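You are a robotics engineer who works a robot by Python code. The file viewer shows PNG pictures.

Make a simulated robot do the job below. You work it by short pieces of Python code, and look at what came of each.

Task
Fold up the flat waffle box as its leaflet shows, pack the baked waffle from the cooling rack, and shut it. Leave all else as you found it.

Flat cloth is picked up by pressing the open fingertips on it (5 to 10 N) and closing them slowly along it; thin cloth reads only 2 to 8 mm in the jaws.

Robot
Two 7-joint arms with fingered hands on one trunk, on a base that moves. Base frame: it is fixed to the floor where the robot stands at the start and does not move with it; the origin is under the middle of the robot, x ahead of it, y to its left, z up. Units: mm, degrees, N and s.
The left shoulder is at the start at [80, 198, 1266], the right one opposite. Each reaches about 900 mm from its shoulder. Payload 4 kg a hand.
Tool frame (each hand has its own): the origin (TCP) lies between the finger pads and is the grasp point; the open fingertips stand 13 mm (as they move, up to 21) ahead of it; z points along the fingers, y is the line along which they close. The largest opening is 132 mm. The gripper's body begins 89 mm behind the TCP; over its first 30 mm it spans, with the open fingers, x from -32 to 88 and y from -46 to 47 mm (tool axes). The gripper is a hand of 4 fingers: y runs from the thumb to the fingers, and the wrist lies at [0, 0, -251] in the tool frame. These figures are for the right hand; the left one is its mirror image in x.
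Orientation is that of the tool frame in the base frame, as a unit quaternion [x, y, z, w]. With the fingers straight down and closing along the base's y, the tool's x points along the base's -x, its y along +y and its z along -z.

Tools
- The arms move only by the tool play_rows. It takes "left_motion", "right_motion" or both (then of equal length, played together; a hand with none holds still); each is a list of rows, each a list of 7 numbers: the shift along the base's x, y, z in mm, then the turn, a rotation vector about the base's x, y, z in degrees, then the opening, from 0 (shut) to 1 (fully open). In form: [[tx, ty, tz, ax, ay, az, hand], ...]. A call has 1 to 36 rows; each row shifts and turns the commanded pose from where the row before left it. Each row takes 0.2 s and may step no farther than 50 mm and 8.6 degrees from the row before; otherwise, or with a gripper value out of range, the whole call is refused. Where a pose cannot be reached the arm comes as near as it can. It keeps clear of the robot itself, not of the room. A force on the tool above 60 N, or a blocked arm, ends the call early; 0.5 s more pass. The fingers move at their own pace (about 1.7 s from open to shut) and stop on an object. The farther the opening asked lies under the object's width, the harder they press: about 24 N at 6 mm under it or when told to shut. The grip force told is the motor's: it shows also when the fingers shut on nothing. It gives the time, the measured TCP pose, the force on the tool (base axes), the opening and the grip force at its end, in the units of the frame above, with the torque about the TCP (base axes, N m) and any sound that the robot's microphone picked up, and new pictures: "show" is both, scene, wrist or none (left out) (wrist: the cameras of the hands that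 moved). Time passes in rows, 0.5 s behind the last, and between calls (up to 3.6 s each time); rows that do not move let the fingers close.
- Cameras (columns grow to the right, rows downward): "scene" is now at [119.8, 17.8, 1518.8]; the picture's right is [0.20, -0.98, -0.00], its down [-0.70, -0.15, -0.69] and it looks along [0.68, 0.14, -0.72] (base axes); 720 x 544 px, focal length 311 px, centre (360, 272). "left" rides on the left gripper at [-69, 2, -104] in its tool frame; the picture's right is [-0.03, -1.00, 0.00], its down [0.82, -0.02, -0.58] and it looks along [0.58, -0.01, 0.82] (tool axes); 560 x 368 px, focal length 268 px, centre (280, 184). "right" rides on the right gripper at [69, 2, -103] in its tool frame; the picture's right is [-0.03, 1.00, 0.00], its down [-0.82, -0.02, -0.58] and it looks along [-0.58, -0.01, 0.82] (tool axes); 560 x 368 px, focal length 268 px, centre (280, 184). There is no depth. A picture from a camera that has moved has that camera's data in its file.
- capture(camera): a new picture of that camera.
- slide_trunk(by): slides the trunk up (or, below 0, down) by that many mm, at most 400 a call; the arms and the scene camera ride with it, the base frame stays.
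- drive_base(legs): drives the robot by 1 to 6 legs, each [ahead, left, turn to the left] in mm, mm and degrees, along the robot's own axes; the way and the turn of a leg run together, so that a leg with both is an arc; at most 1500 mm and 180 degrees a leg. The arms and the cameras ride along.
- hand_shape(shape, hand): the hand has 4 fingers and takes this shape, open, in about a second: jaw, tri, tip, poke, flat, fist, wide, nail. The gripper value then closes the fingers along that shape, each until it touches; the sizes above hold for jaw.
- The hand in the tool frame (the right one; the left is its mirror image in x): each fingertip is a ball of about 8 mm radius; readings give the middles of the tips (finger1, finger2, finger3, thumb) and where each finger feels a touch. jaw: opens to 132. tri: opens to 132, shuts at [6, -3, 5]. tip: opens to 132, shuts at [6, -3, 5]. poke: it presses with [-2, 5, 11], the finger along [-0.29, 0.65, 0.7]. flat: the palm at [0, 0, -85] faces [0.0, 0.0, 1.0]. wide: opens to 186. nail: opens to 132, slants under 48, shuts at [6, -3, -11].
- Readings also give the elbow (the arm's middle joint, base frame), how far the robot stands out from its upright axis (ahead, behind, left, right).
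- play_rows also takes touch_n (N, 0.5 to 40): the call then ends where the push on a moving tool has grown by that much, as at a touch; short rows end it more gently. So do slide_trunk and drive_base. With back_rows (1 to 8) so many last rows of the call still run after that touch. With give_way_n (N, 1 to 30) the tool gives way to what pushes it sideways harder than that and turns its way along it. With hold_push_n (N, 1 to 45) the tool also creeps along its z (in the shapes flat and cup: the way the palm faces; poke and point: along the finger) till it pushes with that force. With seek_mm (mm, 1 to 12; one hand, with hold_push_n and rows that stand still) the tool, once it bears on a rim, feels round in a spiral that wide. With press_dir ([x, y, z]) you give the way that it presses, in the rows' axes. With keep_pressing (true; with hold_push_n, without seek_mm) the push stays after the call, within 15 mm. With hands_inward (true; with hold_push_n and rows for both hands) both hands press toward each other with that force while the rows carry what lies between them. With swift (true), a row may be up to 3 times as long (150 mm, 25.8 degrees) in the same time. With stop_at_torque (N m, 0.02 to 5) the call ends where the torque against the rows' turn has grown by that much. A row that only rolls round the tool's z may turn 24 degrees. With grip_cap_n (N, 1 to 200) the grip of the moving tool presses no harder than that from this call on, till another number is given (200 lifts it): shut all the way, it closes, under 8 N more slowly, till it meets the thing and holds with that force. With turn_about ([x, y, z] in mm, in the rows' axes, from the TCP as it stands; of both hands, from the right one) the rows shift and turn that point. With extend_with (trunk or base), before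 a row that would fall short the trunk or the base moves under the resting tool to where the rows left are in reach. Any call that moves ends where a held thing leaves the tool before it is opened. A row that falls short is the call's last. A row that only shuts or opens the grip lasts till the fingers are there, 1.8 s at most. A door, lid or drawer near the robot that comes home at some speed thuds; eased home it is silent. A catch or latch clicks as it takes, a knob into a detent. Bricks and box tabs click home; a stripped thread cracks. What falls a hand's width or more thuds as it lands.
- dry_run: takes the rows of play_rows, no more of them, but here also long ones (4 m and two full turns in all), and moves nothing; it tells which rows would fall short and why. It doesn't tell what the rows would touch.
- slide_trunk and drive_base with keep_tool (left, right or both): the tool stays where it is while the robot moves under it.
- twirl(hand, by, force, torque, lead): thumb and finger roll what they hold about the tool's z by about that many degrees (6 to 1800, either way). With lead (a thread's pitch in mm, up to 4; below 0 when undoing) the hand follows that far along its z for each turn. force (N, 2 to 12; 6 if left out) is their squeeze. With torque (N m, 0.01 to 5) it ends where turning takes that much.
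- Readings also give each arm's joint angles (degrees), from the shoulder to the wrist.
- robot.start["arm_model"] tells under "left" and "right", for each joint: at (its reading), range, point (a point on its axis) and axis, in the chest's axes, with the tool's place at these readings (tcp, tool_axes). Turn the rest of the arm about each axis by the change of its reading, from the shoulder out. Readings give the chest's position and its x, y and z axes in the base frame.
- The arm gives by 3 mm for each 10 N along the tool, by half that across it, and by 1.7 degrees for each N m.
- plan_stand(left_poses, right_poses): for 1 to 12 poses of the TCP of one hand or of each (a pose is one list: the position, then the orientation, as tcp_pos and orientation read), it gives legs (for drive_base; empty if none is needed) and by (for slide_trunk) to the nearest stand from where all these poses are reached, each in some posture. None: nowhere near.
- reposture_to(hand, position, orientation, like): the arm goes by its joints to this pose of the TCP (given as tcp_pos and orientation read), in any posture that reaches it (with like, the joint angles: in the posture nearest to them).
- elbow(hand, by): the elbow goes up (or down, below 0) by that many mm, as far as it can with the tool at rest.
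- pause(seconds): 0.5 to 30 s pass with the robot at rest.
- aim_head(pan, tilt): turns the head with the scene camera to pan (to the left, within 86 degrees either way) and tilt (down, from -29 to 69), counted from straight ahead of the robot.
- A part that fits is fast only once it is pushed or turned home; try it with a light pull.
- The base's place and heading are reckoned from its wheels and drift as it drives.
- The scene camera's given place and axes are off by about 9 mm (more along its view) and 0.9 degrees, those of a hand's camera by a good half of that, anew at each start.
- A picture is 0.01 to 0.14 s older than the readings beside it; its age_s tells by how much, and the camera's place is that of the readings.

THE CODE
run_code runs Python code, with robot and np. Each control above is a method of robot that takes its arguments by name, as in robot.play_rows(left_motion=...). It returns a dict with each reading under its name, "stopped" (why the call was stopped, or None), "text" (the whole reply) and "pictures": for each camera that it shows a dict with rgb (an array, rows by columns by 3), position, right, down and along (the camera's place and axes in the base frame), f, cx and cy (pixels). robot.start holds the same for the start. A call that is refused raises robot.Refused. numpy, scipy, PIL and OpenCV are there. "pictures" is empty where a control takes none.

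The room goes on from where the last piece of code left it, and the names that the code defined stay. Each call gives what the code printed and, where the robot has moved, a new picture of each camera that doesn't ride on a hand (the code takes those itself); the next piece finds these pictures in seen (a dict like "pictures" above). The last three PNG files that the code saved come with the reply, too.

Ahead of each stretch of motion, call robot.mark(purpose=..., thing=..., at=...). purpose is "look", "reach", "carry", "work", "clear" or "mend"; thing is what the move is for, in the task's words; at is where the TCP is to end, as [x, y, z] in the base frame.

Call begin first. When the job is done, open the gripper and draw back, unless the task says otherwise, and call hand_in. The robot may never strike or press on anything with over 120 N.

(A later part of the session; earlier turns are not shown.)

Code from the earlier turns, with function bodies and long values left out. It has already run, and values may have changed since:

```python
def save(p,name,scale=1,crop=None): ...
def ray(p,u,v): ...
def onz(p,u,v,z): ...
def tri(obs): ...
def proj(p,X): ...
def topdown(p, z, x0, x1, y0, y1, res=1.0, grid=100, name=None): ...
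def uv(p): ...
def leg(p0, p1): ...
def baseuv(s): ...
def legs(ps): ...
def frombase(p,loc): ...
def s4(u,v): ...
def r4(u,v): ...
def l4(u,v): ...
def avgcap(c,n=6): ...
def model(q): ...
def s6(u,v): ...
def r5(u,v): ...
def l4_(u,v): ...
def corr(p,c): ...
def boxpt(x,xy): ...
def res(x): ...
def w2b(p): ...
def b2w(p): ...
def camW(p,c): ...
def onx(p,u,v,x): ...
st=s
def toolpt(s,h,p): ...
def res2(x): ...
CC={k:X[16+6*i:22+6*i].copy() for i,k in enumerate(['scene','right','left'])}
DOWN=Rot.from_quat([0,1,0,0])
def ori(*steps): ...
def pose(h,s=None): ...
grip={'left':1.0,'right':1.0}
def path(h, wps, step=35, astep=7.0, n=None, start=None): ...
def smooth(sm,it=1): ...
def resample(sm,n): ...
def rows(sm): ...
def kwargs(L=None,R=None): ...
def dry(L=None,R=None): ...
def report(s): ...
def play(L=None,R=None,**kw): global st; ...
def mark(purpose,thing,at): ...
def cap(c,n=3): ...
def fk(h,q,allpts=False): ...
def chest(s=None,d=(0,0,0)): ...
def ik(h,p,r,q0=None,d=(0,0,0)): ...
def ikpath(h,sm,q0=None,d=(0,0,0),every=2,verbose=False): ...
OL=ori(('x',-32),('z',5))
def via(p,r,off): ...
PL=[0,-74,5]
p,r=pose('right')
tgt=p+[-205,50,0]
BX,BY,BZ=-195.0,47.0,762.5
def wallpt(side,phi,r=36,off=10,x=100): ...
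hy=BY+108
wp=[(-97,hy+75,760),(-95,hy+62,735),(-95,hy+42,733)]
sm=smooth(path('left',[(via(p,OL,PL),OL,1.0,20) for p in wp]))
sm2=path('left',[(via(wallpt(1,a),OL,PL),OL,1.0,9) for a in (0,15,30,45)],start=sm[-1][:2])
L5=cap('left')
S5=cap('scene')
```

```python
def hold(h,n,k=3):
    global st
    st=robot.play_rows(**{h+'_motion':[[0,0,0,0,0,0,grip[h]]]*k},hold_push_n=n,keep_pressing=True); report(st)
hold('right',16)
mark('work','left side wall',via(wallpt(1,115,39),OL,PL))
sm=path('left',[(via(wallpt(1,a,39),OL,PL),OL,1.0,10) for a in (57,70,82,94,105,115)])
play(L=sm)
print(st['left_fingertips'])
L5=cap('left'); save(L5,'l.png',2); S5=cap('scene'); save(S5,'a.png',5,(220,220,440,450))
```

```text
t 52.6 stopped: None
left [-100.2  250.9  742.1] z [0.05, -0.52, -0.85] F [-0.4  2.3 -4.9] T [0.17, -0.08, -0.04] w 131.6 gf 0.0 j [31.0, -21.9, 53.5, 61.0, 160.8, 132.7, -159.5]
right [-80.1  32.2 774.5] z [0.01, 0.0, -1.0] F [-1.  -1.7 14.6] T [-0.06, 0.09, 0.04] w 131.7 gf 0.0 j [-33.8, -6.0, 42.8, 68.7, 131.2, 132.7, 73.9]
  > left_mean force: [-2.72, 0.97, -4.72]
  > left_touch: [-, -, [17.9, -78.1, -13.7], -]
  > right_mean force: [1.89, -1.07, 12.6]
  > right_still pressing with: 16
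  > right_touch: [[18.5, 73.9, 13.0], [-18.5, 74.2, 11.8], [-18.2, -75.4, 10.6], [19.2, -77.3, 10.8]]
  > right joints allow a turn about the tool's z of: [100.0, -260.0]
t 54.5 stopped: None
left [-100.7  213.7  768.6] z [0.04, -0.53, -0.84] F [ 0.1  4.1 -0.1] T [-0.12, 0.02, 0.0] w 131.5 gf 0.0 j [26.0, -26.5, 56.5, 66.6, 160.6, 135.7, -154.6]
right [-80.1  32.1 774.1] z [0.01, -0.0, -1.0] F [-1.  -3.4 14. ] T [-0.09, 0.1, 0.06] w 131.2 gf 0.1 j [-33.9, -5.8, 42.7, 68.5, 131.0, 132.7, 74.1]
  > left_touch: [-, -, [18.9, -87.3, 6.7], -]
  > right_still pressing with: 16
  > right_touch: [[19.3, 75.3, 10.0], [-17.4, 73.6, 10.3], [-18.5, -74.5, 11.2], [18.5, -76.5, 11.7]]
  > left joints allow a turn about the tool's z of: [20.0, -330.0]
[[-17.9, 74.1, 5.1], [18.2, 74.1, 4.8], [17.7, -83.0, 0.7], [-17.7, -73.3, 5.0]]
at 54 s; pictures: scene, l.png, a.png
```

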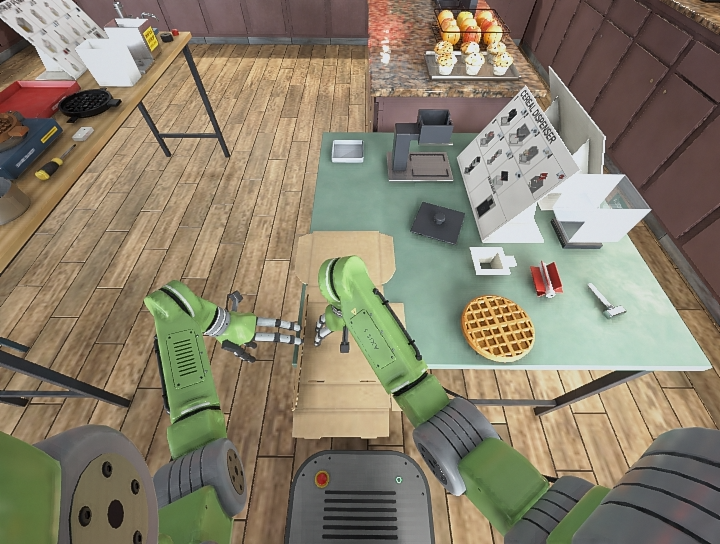

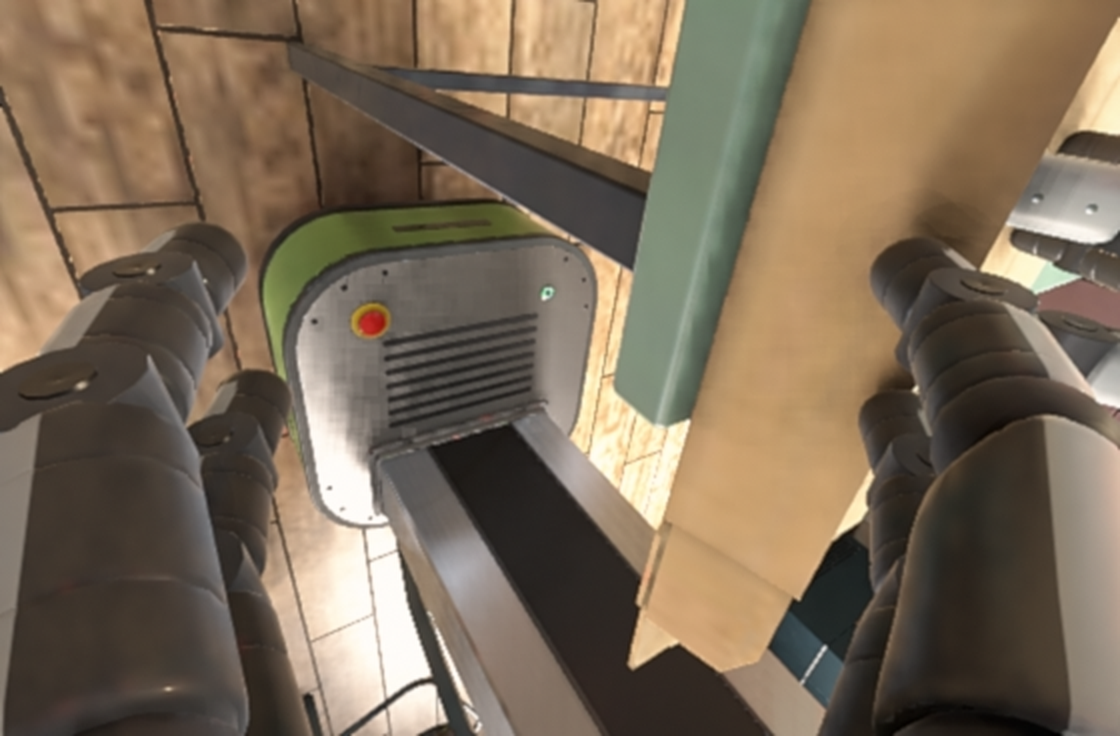

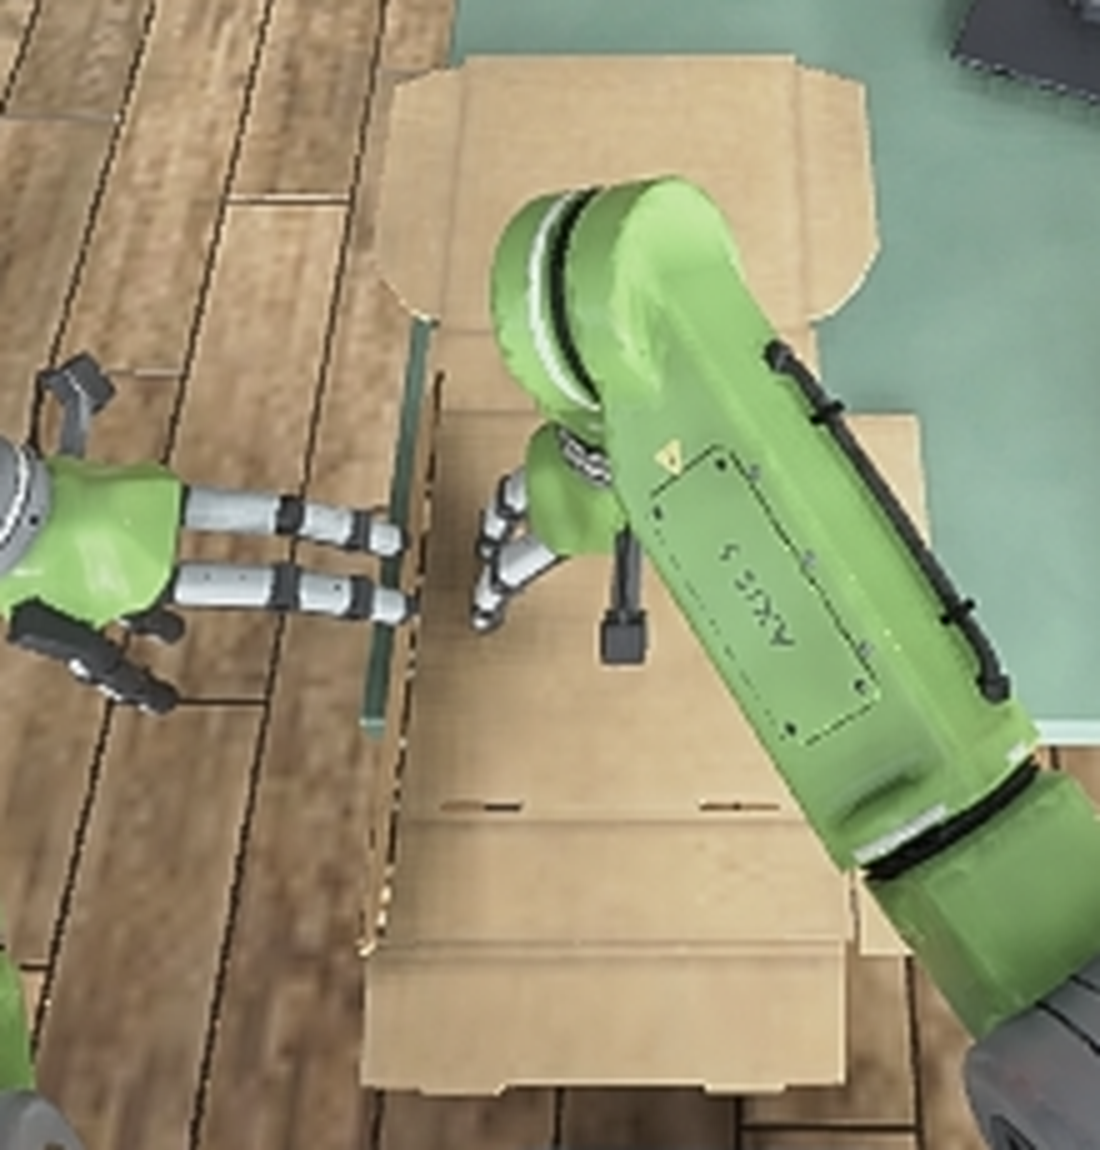

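```python
def flapangle(p,u,v,hinge,e0,n0,r):
    best=min(((np.linalg.norm(proj(p,np.array(hinge)+r*(np.array(e0)*np.cos(np.radians(a))+np.array(n0)*np.sin(np.radians(a))))-[u,v]),a) for a in np.arange(-20,200,0.5)))
    return best[1],round(best[0],1)
def c5(u,v): return 220+u/5,220+v/5
print(onz(S5,*c5(919,416),BZ),onz(S5,*c5(843,1085),BZ),onz(S5,*c5(362,1084),BZ),onz(S5,*c5(795,58),BZ),onz(S5,*c5(468,58),BZ))
print(flapangle(S5,*c5(440,372),(BX+210.5,BY+108,BZ-1.5),(0,1,0),(0,0,1),50))
mark('work','left side wall',via(wallpt(1,80,39),OL,PL))
play(L=path('left',[(via(wallpt(1,a,39),OL,PL),OL,1.0,12) for a in (98,78)]))
print(st['left_fingertips'])
L5=cap('left'); save(L5,'l.png',2); S5=cap('scene'); save(S5,'a.png',5,(220,220,440,450))
```

```text
[  16.4 -113.4  762.5] [-303.6  -55.7  762.5] [-303.3  146.1  762.5] [273.8 -55.8 762.5] [272.9 150.6 762.5]
(np.float64(110.0), np.float64(0.2))
t 55.6 stopped: None
left [-100.6  235.4  765.7] z [0.05, -0.54, -0.84] F [-2.3  2.6  8.3] T [-0.77, 0.04, -0.12] w 132.1 gf 0.0 j [29.7, -24.1, 56.3, 63.1, 159.6, 137.2, -159.3]
right [-80.1  32.2 774.3] z [0.01, -0.0, -1.0] F [ 0.6 -2.9 13.9] T [-0.28, 0.12, 0.05] w 131.6 gf 0.1 j [-34.0, -5.6, 42.7, 68.2, 130.9, 132.7, 74.1]
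  > left_touch: [-, -, [19.9, -92.4, 5.1], -]
  > right_still pressing with: 16
  > right_touch: [[19.5, 75.1, 11.1], [-18.3, 74.7, 10.8], [-17.6, -73.4, 12.1], [18.9, -76.0, 11.3]]
  > left joints allow a turn about the tool's z of: [10.0, -340.0]
[[-17.9, 74.1, 5.1], [18.2, 74.1, 4.8], [17.8, -85.0, 0.2], [-17.7, -73.3, 5.0]]
at 56 s; pictures: scene, l.png, a.png
```

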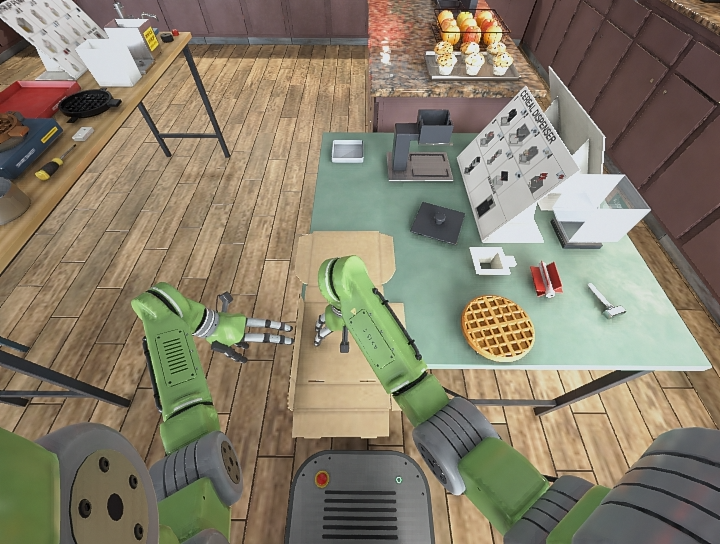

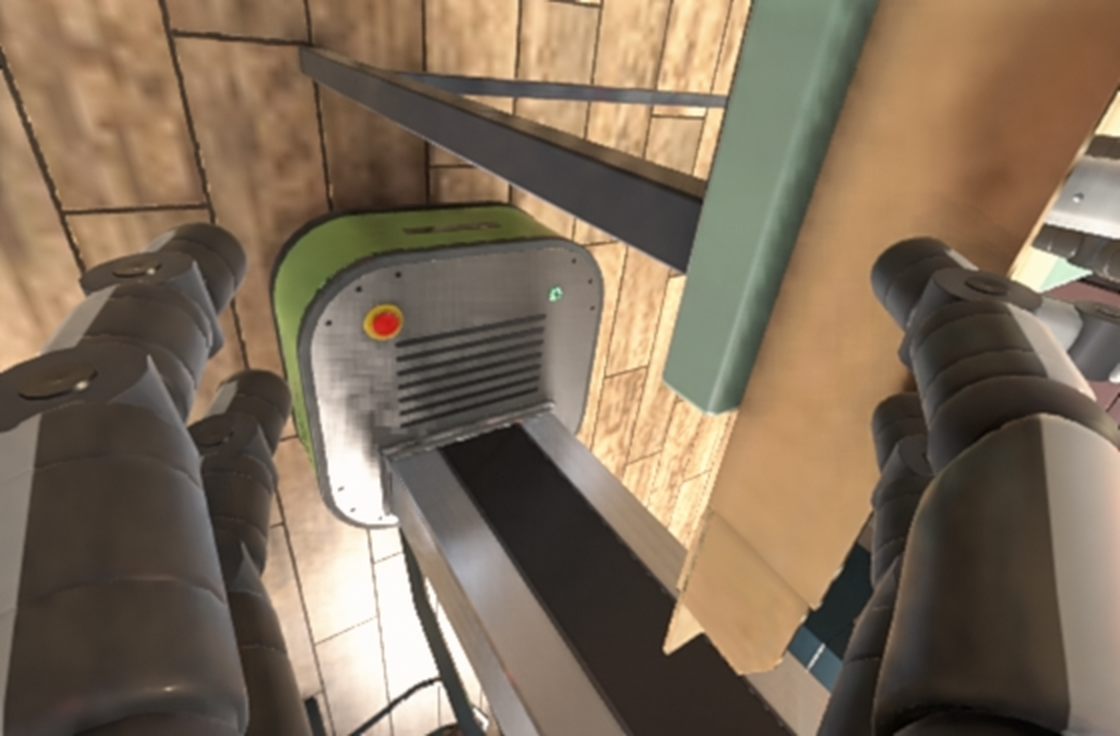

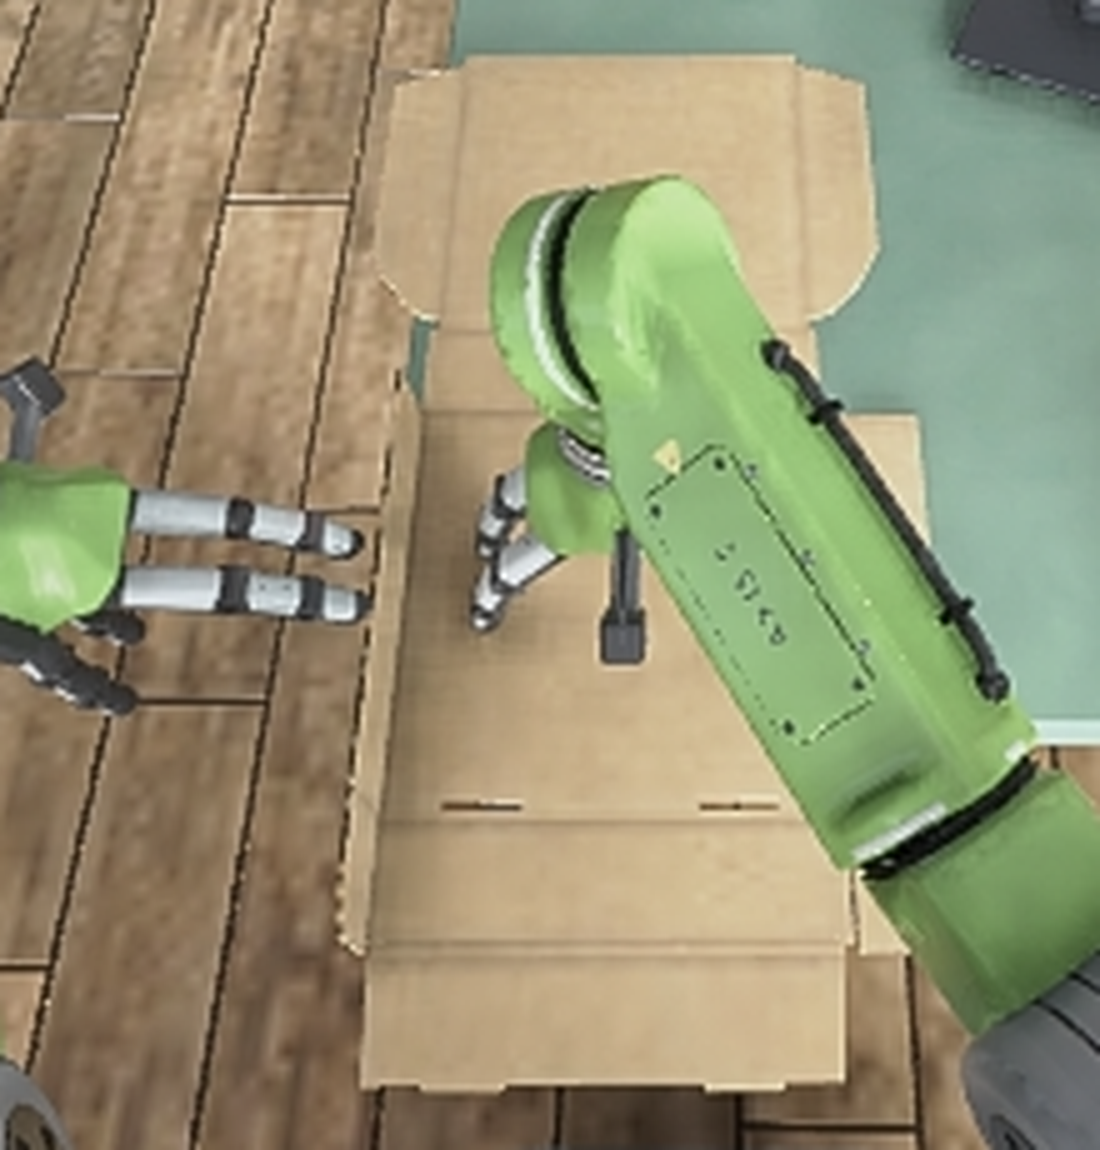

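```python
print(flapangle(S5,*c5(397,372),(BX+210.5,BY+108,BZ-1.5),(0,1,0),(0,0,1),50))
p,r=pose('left')
play(L=path('left',[(p+[0,0,13],OL,1.0,7),(p+[0,8,18],OL,1.0,10)]))
print(st['left_fingertips'])
L5=cap('left'); save(L5,'l.png',2); S5=cap('scene'); save(S5,'a.png',5,(220,220,440,450))
```

```text
(np.float64(85.0), np.float64(0.5))
t 56.7 stopped: None
left [-100.7  246.9  784.1] z [0.05, -0.53, -0.85] F [2.1 4.4 6.3] T [-0.51, 0.17, 0.05] w 130.7 gf 0.1 j [30.5, -25.1, 59.8, 63.4, 156.0, 141.0, -161.7]
right [-80.1  32.4 774.3] z [0.01, 0.0, -1.0] F [-0.7 -2.8 16.3] T [-0.06, 0.06, 0.04] w 131.8 gf 0.2 j [-33.9, -5.9, 42.7, 68.6, 131.1, 132.6, 74.2]
  > left_touch: [-, -, [22.2, -64.2, 16.3], -]
  > right_still pressing with: 16
  > right_touch: [[17.6, 73.2, 10.9], [-17.8, 73.8, 12.5], [-18.3, -73.3, 10.8], [19.1, -76.1, 10.8]]
  > left joints allow a turn about the tool's z of: [10.0, -340.0]
[[-17.9, 74.1, 5.1], [18.2, 74.1, 4.8], [18.4, -58.4, 9.7], [-17.7, -73.3, 5.0]]
at 57 s; pictures: scene, l.png, a.png
```

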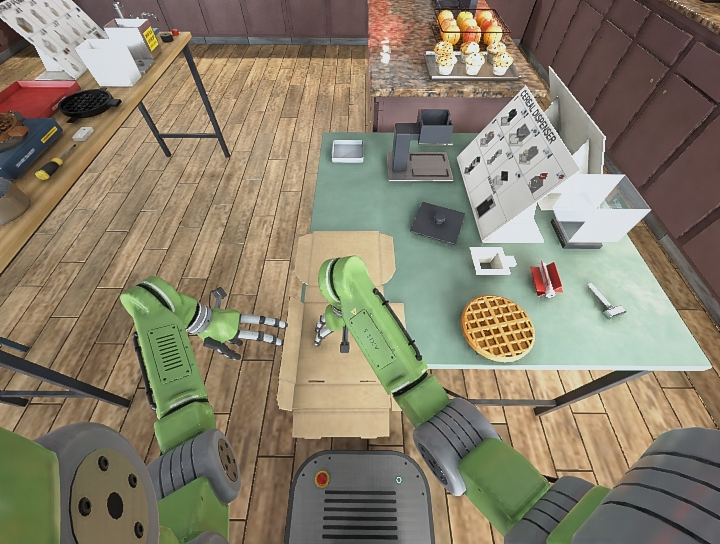

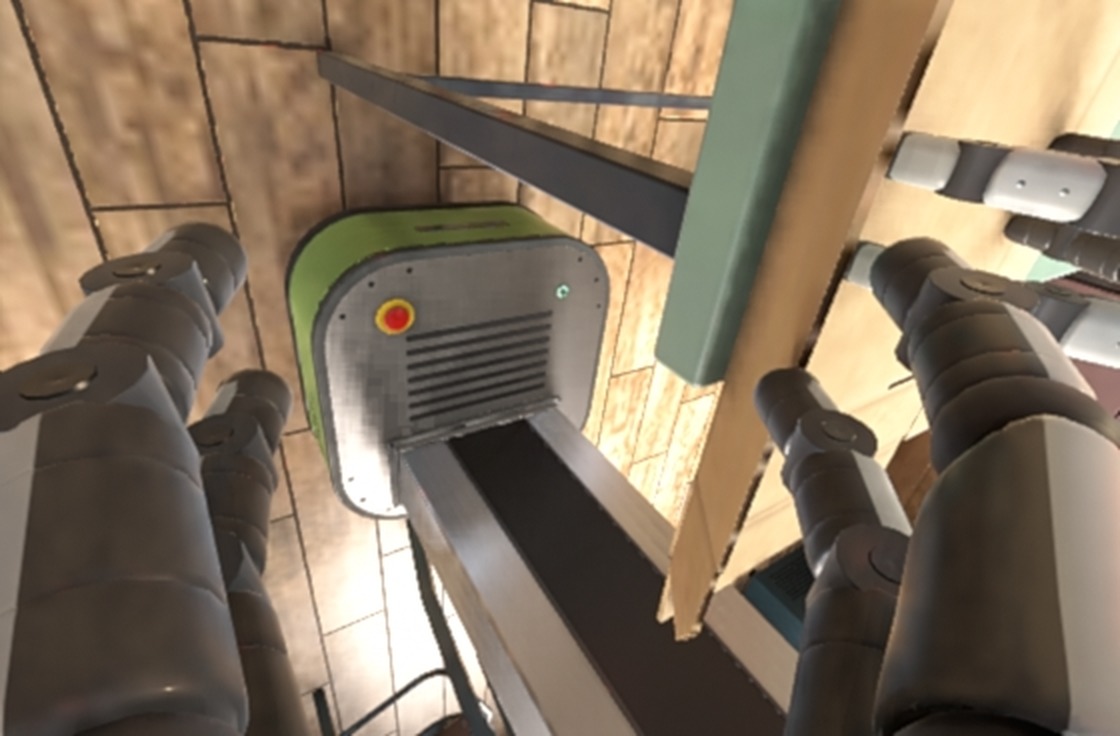

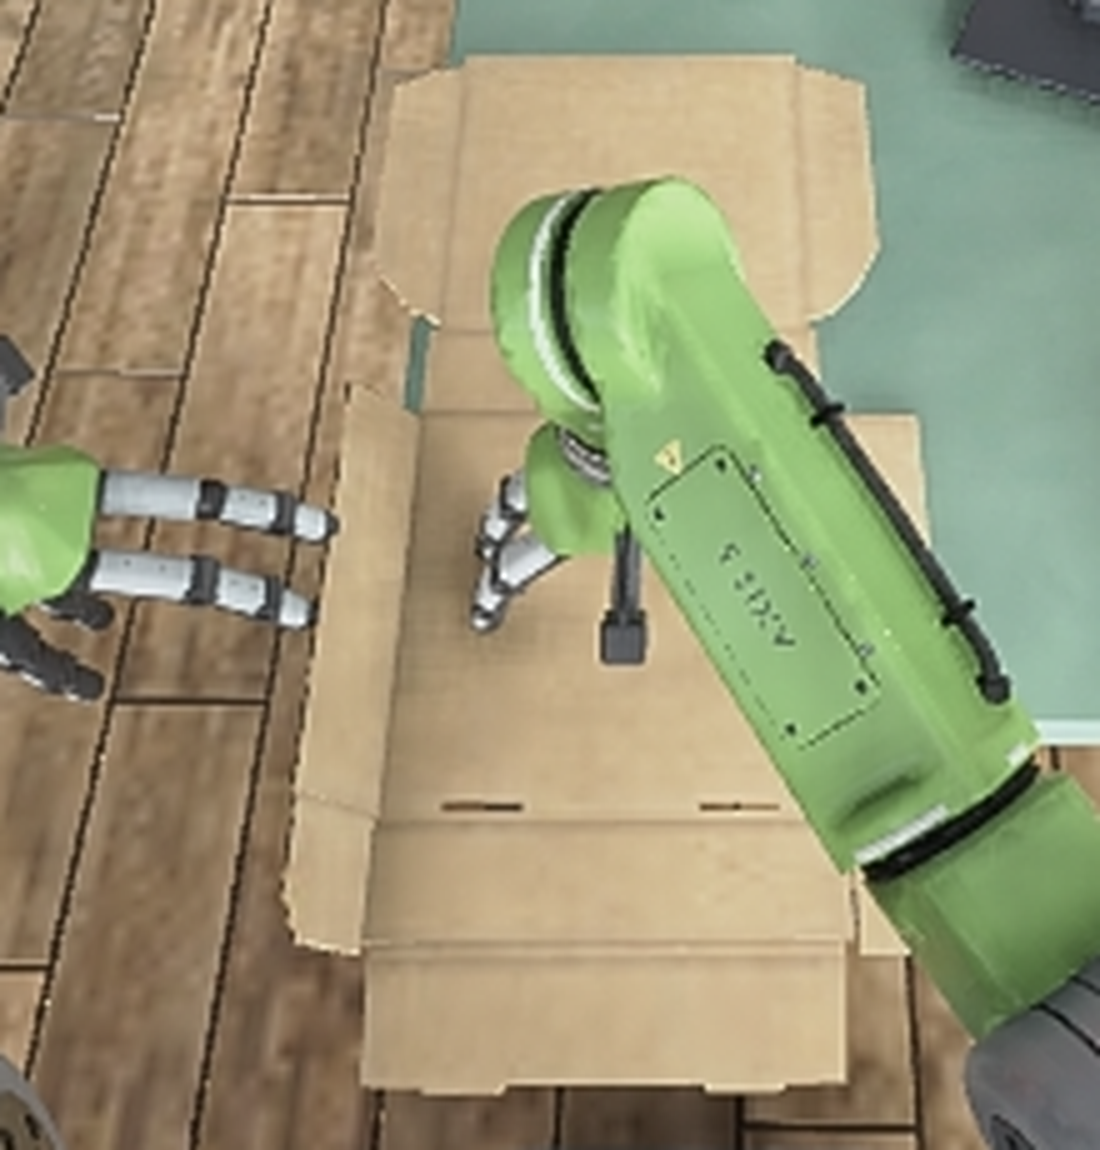

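```python
print(flapangle(S5,*c5(349,384),(BX+210.5,BY+108,BZ-1.5),(0,1,0),(0,0,1),50))
st=robot.pause(seconds=1.0); report(st); print(st['left_fingertips'])
L6=cap('left'); save(L6,'l.png',6,(320,100,520,330)); S6=cap('scene'); save(S6,'a.png',10,(240,280,340,400))
```

```text
(np.float64(50.5), np.float64(0.7))
t 57.7 stopped: None
left [-101.9  245.9  779.3] z [0.05, -0.51, -0.86] F [ 0.2 -0.3  0.3] T [-0.07, -0.01, -0.03] w 131.2 gf 0.1 j [30.0, -25.7, 59.5, 64.1, 156.0, 139.9, -161.0]
right [-80.   32.3 774.3] z [0.01, 0.0, -1.0] F [-0.6 -1.5 15.9] T [-0.11, 0.07, 0.03] w 131.5 gf 0.0 j [-33.9, -5.8, 42.7, 68.4, 131.1, 132.7, 74.0]
  > left_mean force: [-2.11, 1.7, 2.23]
  > left_touch: [-, -, [19.0, -76.0, 12.0], -]
  > right_mean force: [1.73, -1.46, 17.0]
  > right_still pressing with: 16
  > right_touch: [[18.5, 75.3, 10.4], [-18.8, 74.5, 11.5], [-17.8, -73.6, 10.3], [19.2, -76.8, 10.8]]
[[-17.9, 74.1, 5.1], [18.2, 74.1, 4.8], [17.8, -74.2, 5.4], [-17.7, -73.3, 5.0]]
at 58 s; pictures: scene, l.png, a.png
```

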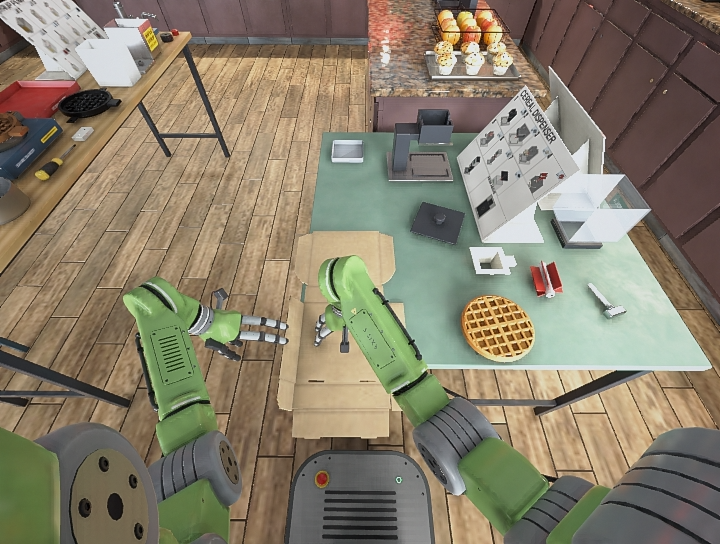

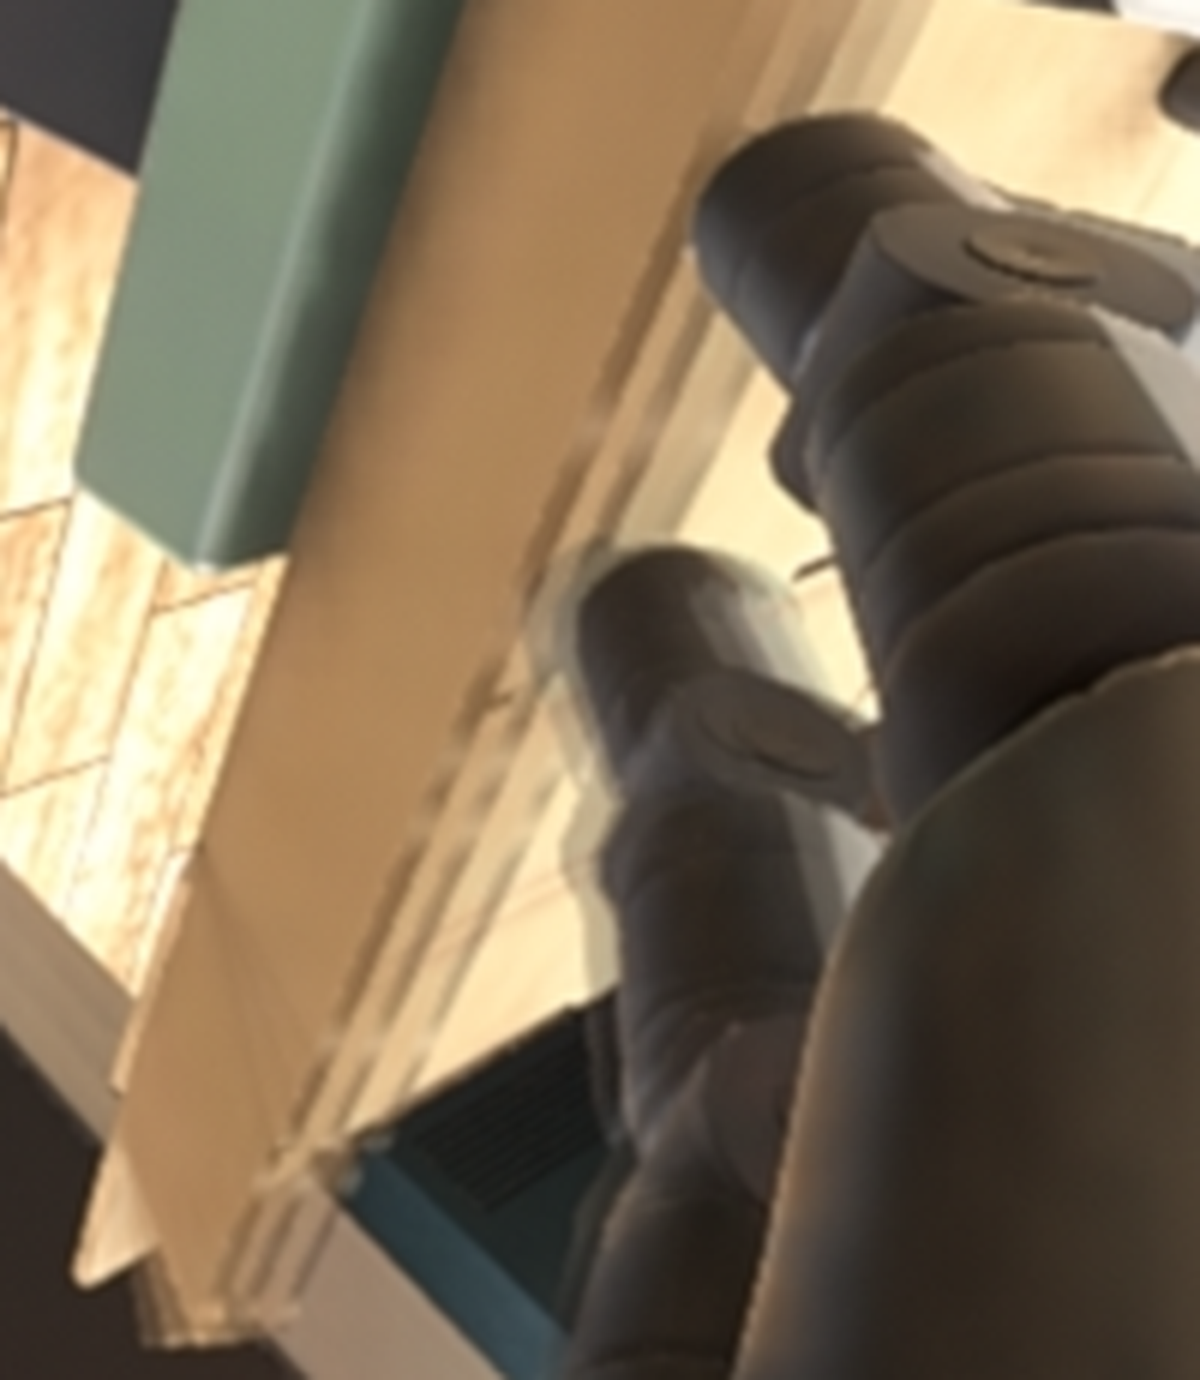

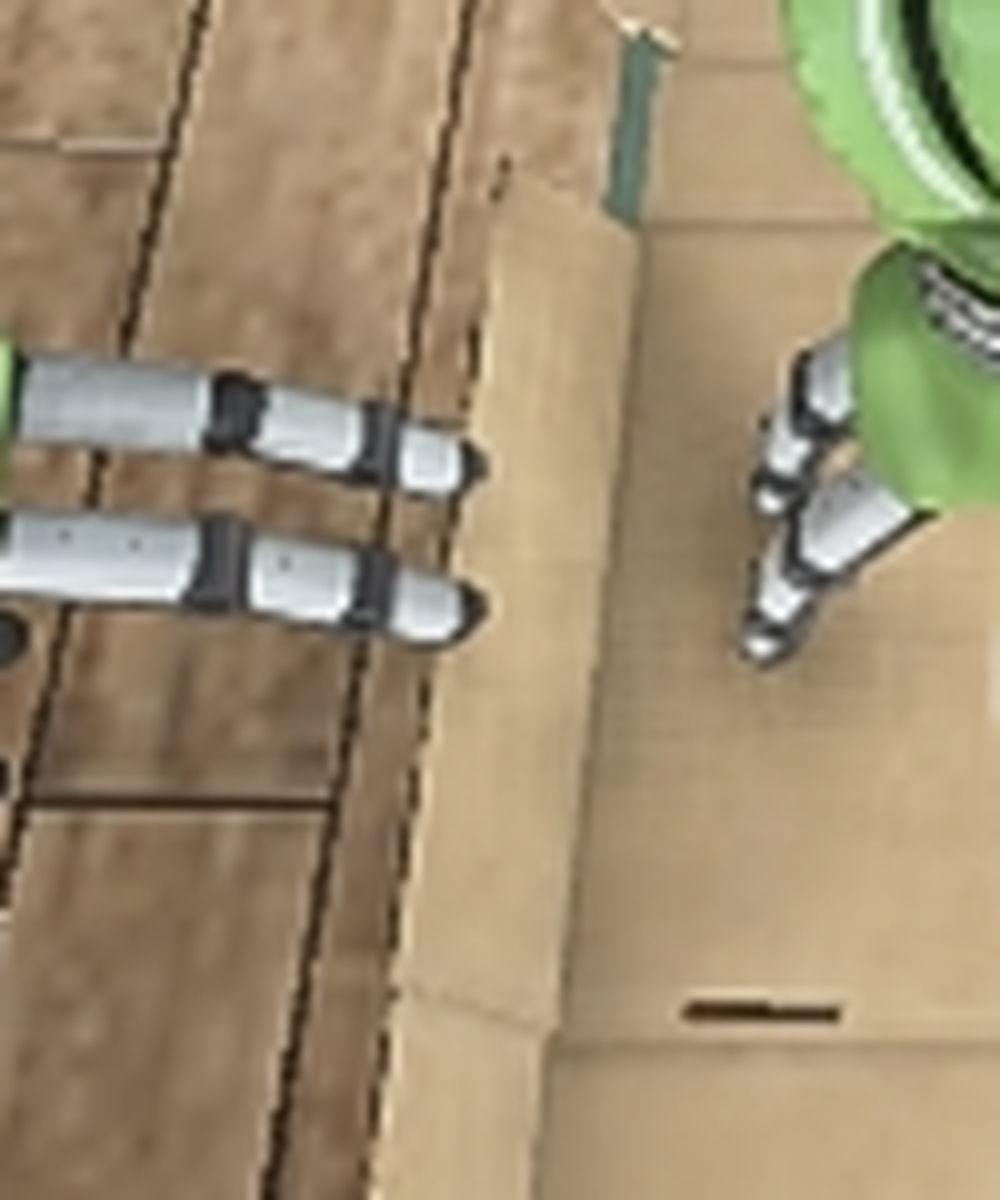

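```python
p,r=pose('left')
mark('work','left side wall',p+[0,22,0])
play(L=path('left',[(p+[0,22,0],OL,1.0,11)]))
print(st['left_fingertips'])
L6=cap('left'); save(L6,'l.png',2); S6=cap('scene'); save(S6,'a.png',5,(220,220,440,450))
```

```text
t 59.0 stopped: None
left [-101.7  268.   778.7] z [0.04, -0.52, -0.85] F [ 0.2  0.5 -0.2] T [0.01, -0.02, 0.01] w 131.6 gf 0.1 j [33.2, -22.8, 60.2, 59.5, 153.7, 142.6, -166.0]
right [-80.1  32.6 774.1] z [0.01, -0.0, -1.0] F [-0.5 -1.6 16.7] T [-0.16, 0.11, -0.04] w 131.5 gf 0.1 j [-34.0, -5.7, 42.7, 68.4, 131.0, 132.7, 74.2]
  > right_still pressing with: 16
  > right_touch: [[18.9, 76.2, 10.9], [-17.7, 74.3, 10.4], [-17.7, -74.3, 11.5], [18.7, -76.7, 11.0]]
  > left joints allow a turn about the tool's z of: [10.0, -350.0]
[[-17.9, 74.1, 5.1], [18.2, 74.1, 4.8], [17.8, -74.2, 5.4], [-17.7, -73.3, 5.0]]
at 59 s; pictures: scene, l.png, a.png
```

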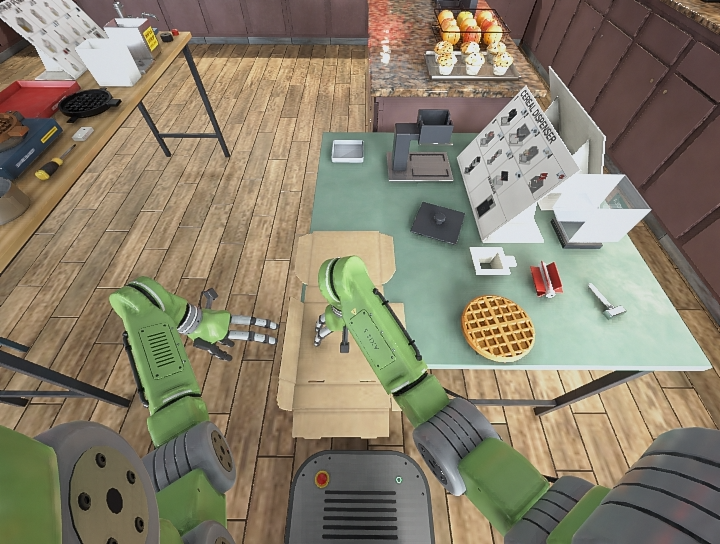

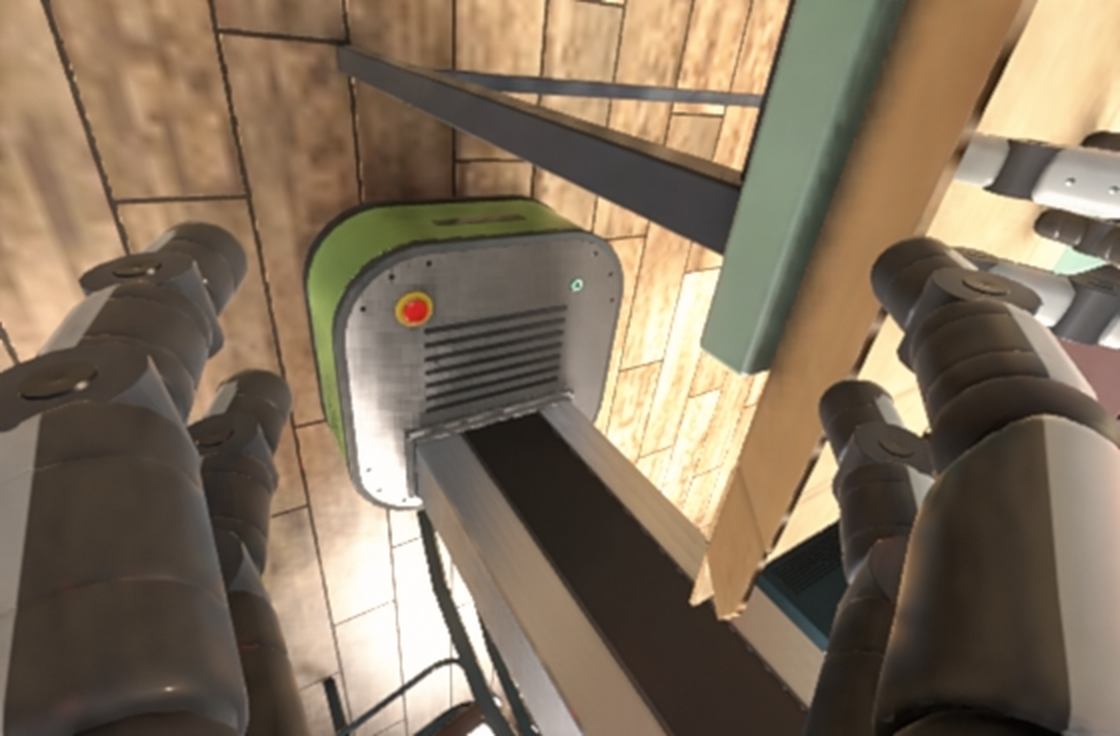

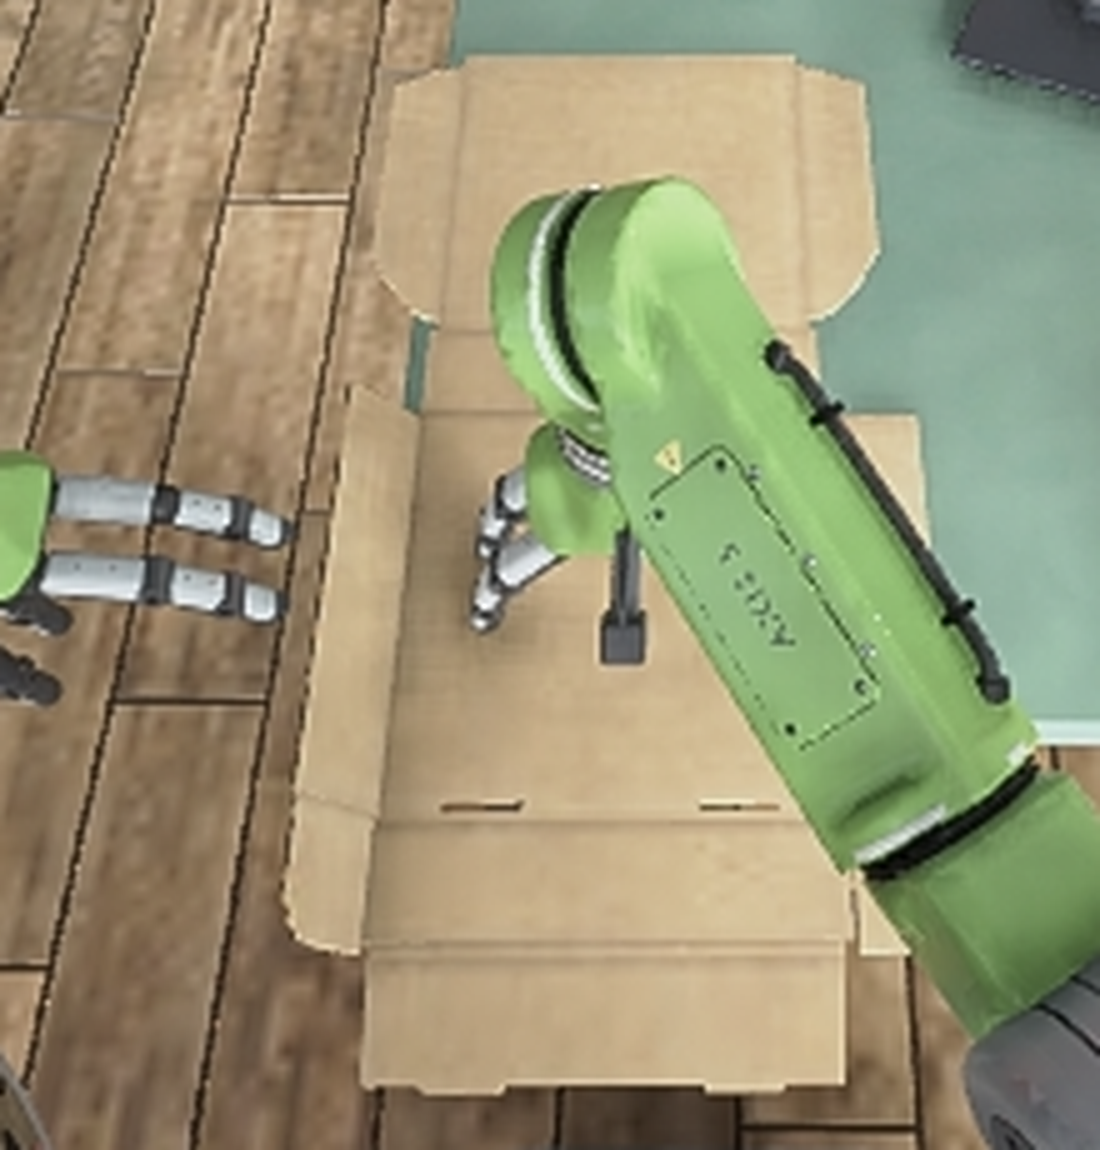

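```python
print(flapangle(S6,*c5(349,384),(BX+210.5,BY+108,BZ-1.5),(0,1,0),(0,0,1),50))
UB=[0,-8,5]
pr,rr=pose('right')
mark('work','left side wall',via(wallpt(1,80,36),OL,UB))
Ls=path('left',[((-100,228,772),OL,0.0,6,9)])
Rs=path('right',[(pr+[0,0,9],DOWN,0.95,9),(pr+[0,-10,10],DOWN,0.5,9,7),(pr+[0,-10,8],DOWN,0.5,9)])
play(Ls,Rs)
print(st['left_fingertips'],st['right_fingertips'])
hold('right',16,5)
L6=cap('left',1); save(L6,'l.png',2); S6=cap('scene',1); save(S6,'a.png',5,(220,220,440,450))
```

```text
(np.float64(51.0), np.float64(0.7))
t 61.2 stopped: None
left [-100.5  229.2  772.4] z [0.04, -0.53, -0.85] F [-0.   0.4  0. ] T [0.01, 0.0, -0.02] w 27.0 gf 0.0 j [28.1, -25.6, 57.5, 65.1, 158.7, 137.8, -158.1]
right [-81.5  23.2 777.8] z [-0.0, 0.01, -1.0] F [-0.4  1.4  7.7] T [-0.0, -0.07, 0.06] w 69.2 gf 0.0 j [-32.6, -7.4, 44.0, 69.4, 130.4, 134.2, 72.0]
  > right_touch: [[17.7, 45.3, 14.3], [-18.7, 46.3, 13.8], [-18.9, -46.4, 14.2], -]
  > left joints allow a turn about the tool's z of: [10.0, -340.0]
  > right joints allow a turn about the tool's z of: [100.0, -260.0]
[[-18.2, 17.0, 6.1], [18.6, 16.9, 6.0], [17.8, -17.1, 6.4], [-18.3, -27.8, 4.9]] [[18.4, 43.2, 5.1], [-18.2, 44.4, 4.8], [-17.6, -43.9, 5.3], [19.3, -41.2, 5.1]]
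t 62.8 stopped: None
left [-100.9  228.6  772.3] z [0.04, -0.53, -0.85] F [ 0.4 -0.4 -0.6] T [-0.0, 0.01, 0.01] w 0.0 gf 23.5 j [28.1, -25.5, 57.4, 65.1, 158.8, 137.7, -158.1]
right [-81.4  23.6 778.1] z [0.0, 0.0, -1.0] F [-2.8 -0.8 17.3] T [-0.24, -0.09, 0.0] w 66.9 gf 0.0 j [-32.7, -7.1, 43.7, 69.3, 130.3, 134.0, 72.3]
  > left_mean force: [-0.18, 0.06, 0.17]
  > right_mean force: [-0.41, -2.25, 15.32]
  > right_still pressing with: 16
  > right_touch: [[19.4, 44.1, 13.5], [-17.2, 39.4, 13.9], [-18.5, -45.4, 14.3], -]
  > right joints allow a turn about the tool's z of: [100.0, -260.0]
at 63 s; pictures: scene, l.png, a.png
```

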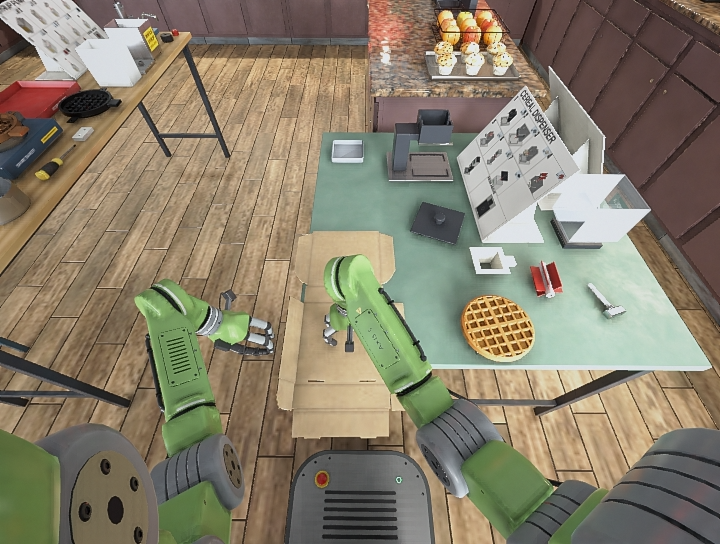

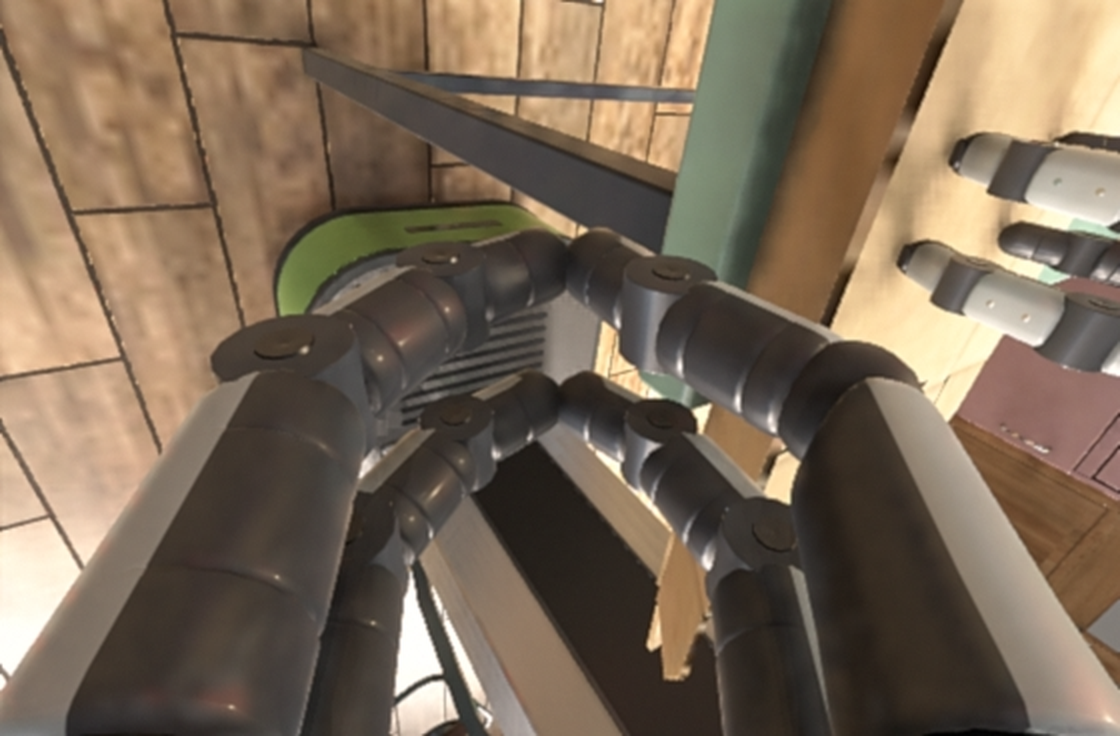

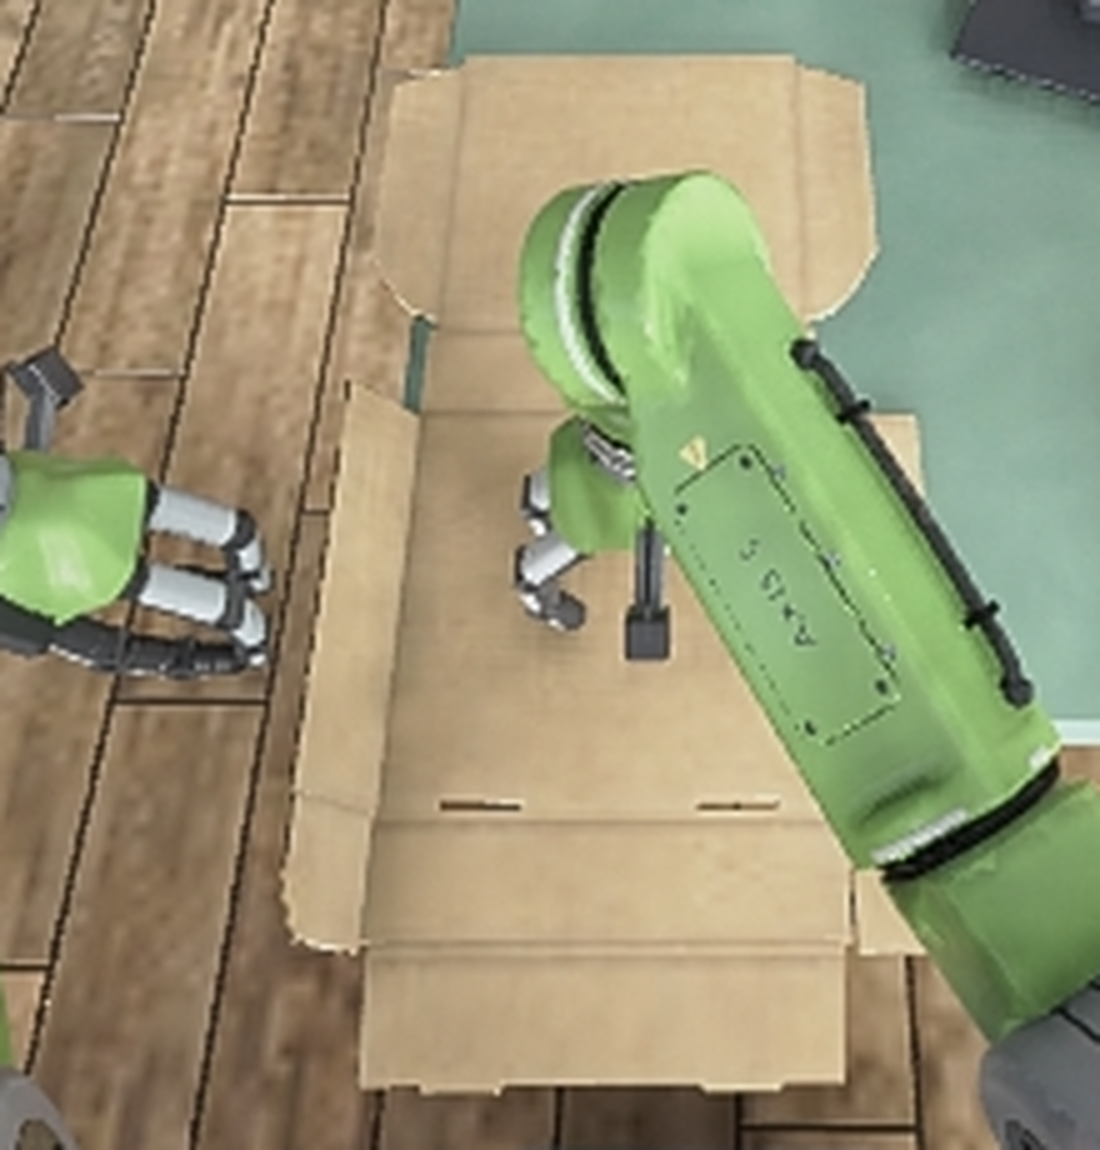

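```python
tl=dict(position=np.array([-69,2,-104.]),right=np.array([-0.03,-1,0]),down=np.array([0.82,-0.02,-0.58]),along=np.array([0.58,-0.01,0.82]),f=268,cx=280,cy=184)
tl=corr(tl,CC['left'])
for n,u,v,x in [('dist+',440,259,-28),('dist-',672,272,-28),('mid+',284,343,-29),('dist+2',455,416,8),('dist-2',662,420,8),('mid-2',773,531,7)]: print(n,onx(tl,u/2,v/2,x))
print(st['left_fingertips'],st['right_fingertips'])
```

```text
dist+ [-28.   21.6 -17.3]
dist- [-28.  -16.6 -19.9]
mid+ [-29.   35.  -45.8]
dist+2 [  8.   22.7 -15. ]
dist-2 [  8.  -20.5 -14.7]
mid-2 [  7.  -34.3 -43.6]
[[-17.8, 4.0, 4.4], [18.4, 6.1, 5.7], [17.2, -5.1, 6.2], [-18.2, -7.6, 4.3]] [[18.4, 43.2, 5.1], [-18.5, 38.2, 5.3], [-17.6, -43.9, 5.3], [19.3, -41.2, 5.1]]
at 63 s; pictures: none, as the robot has not moved
```

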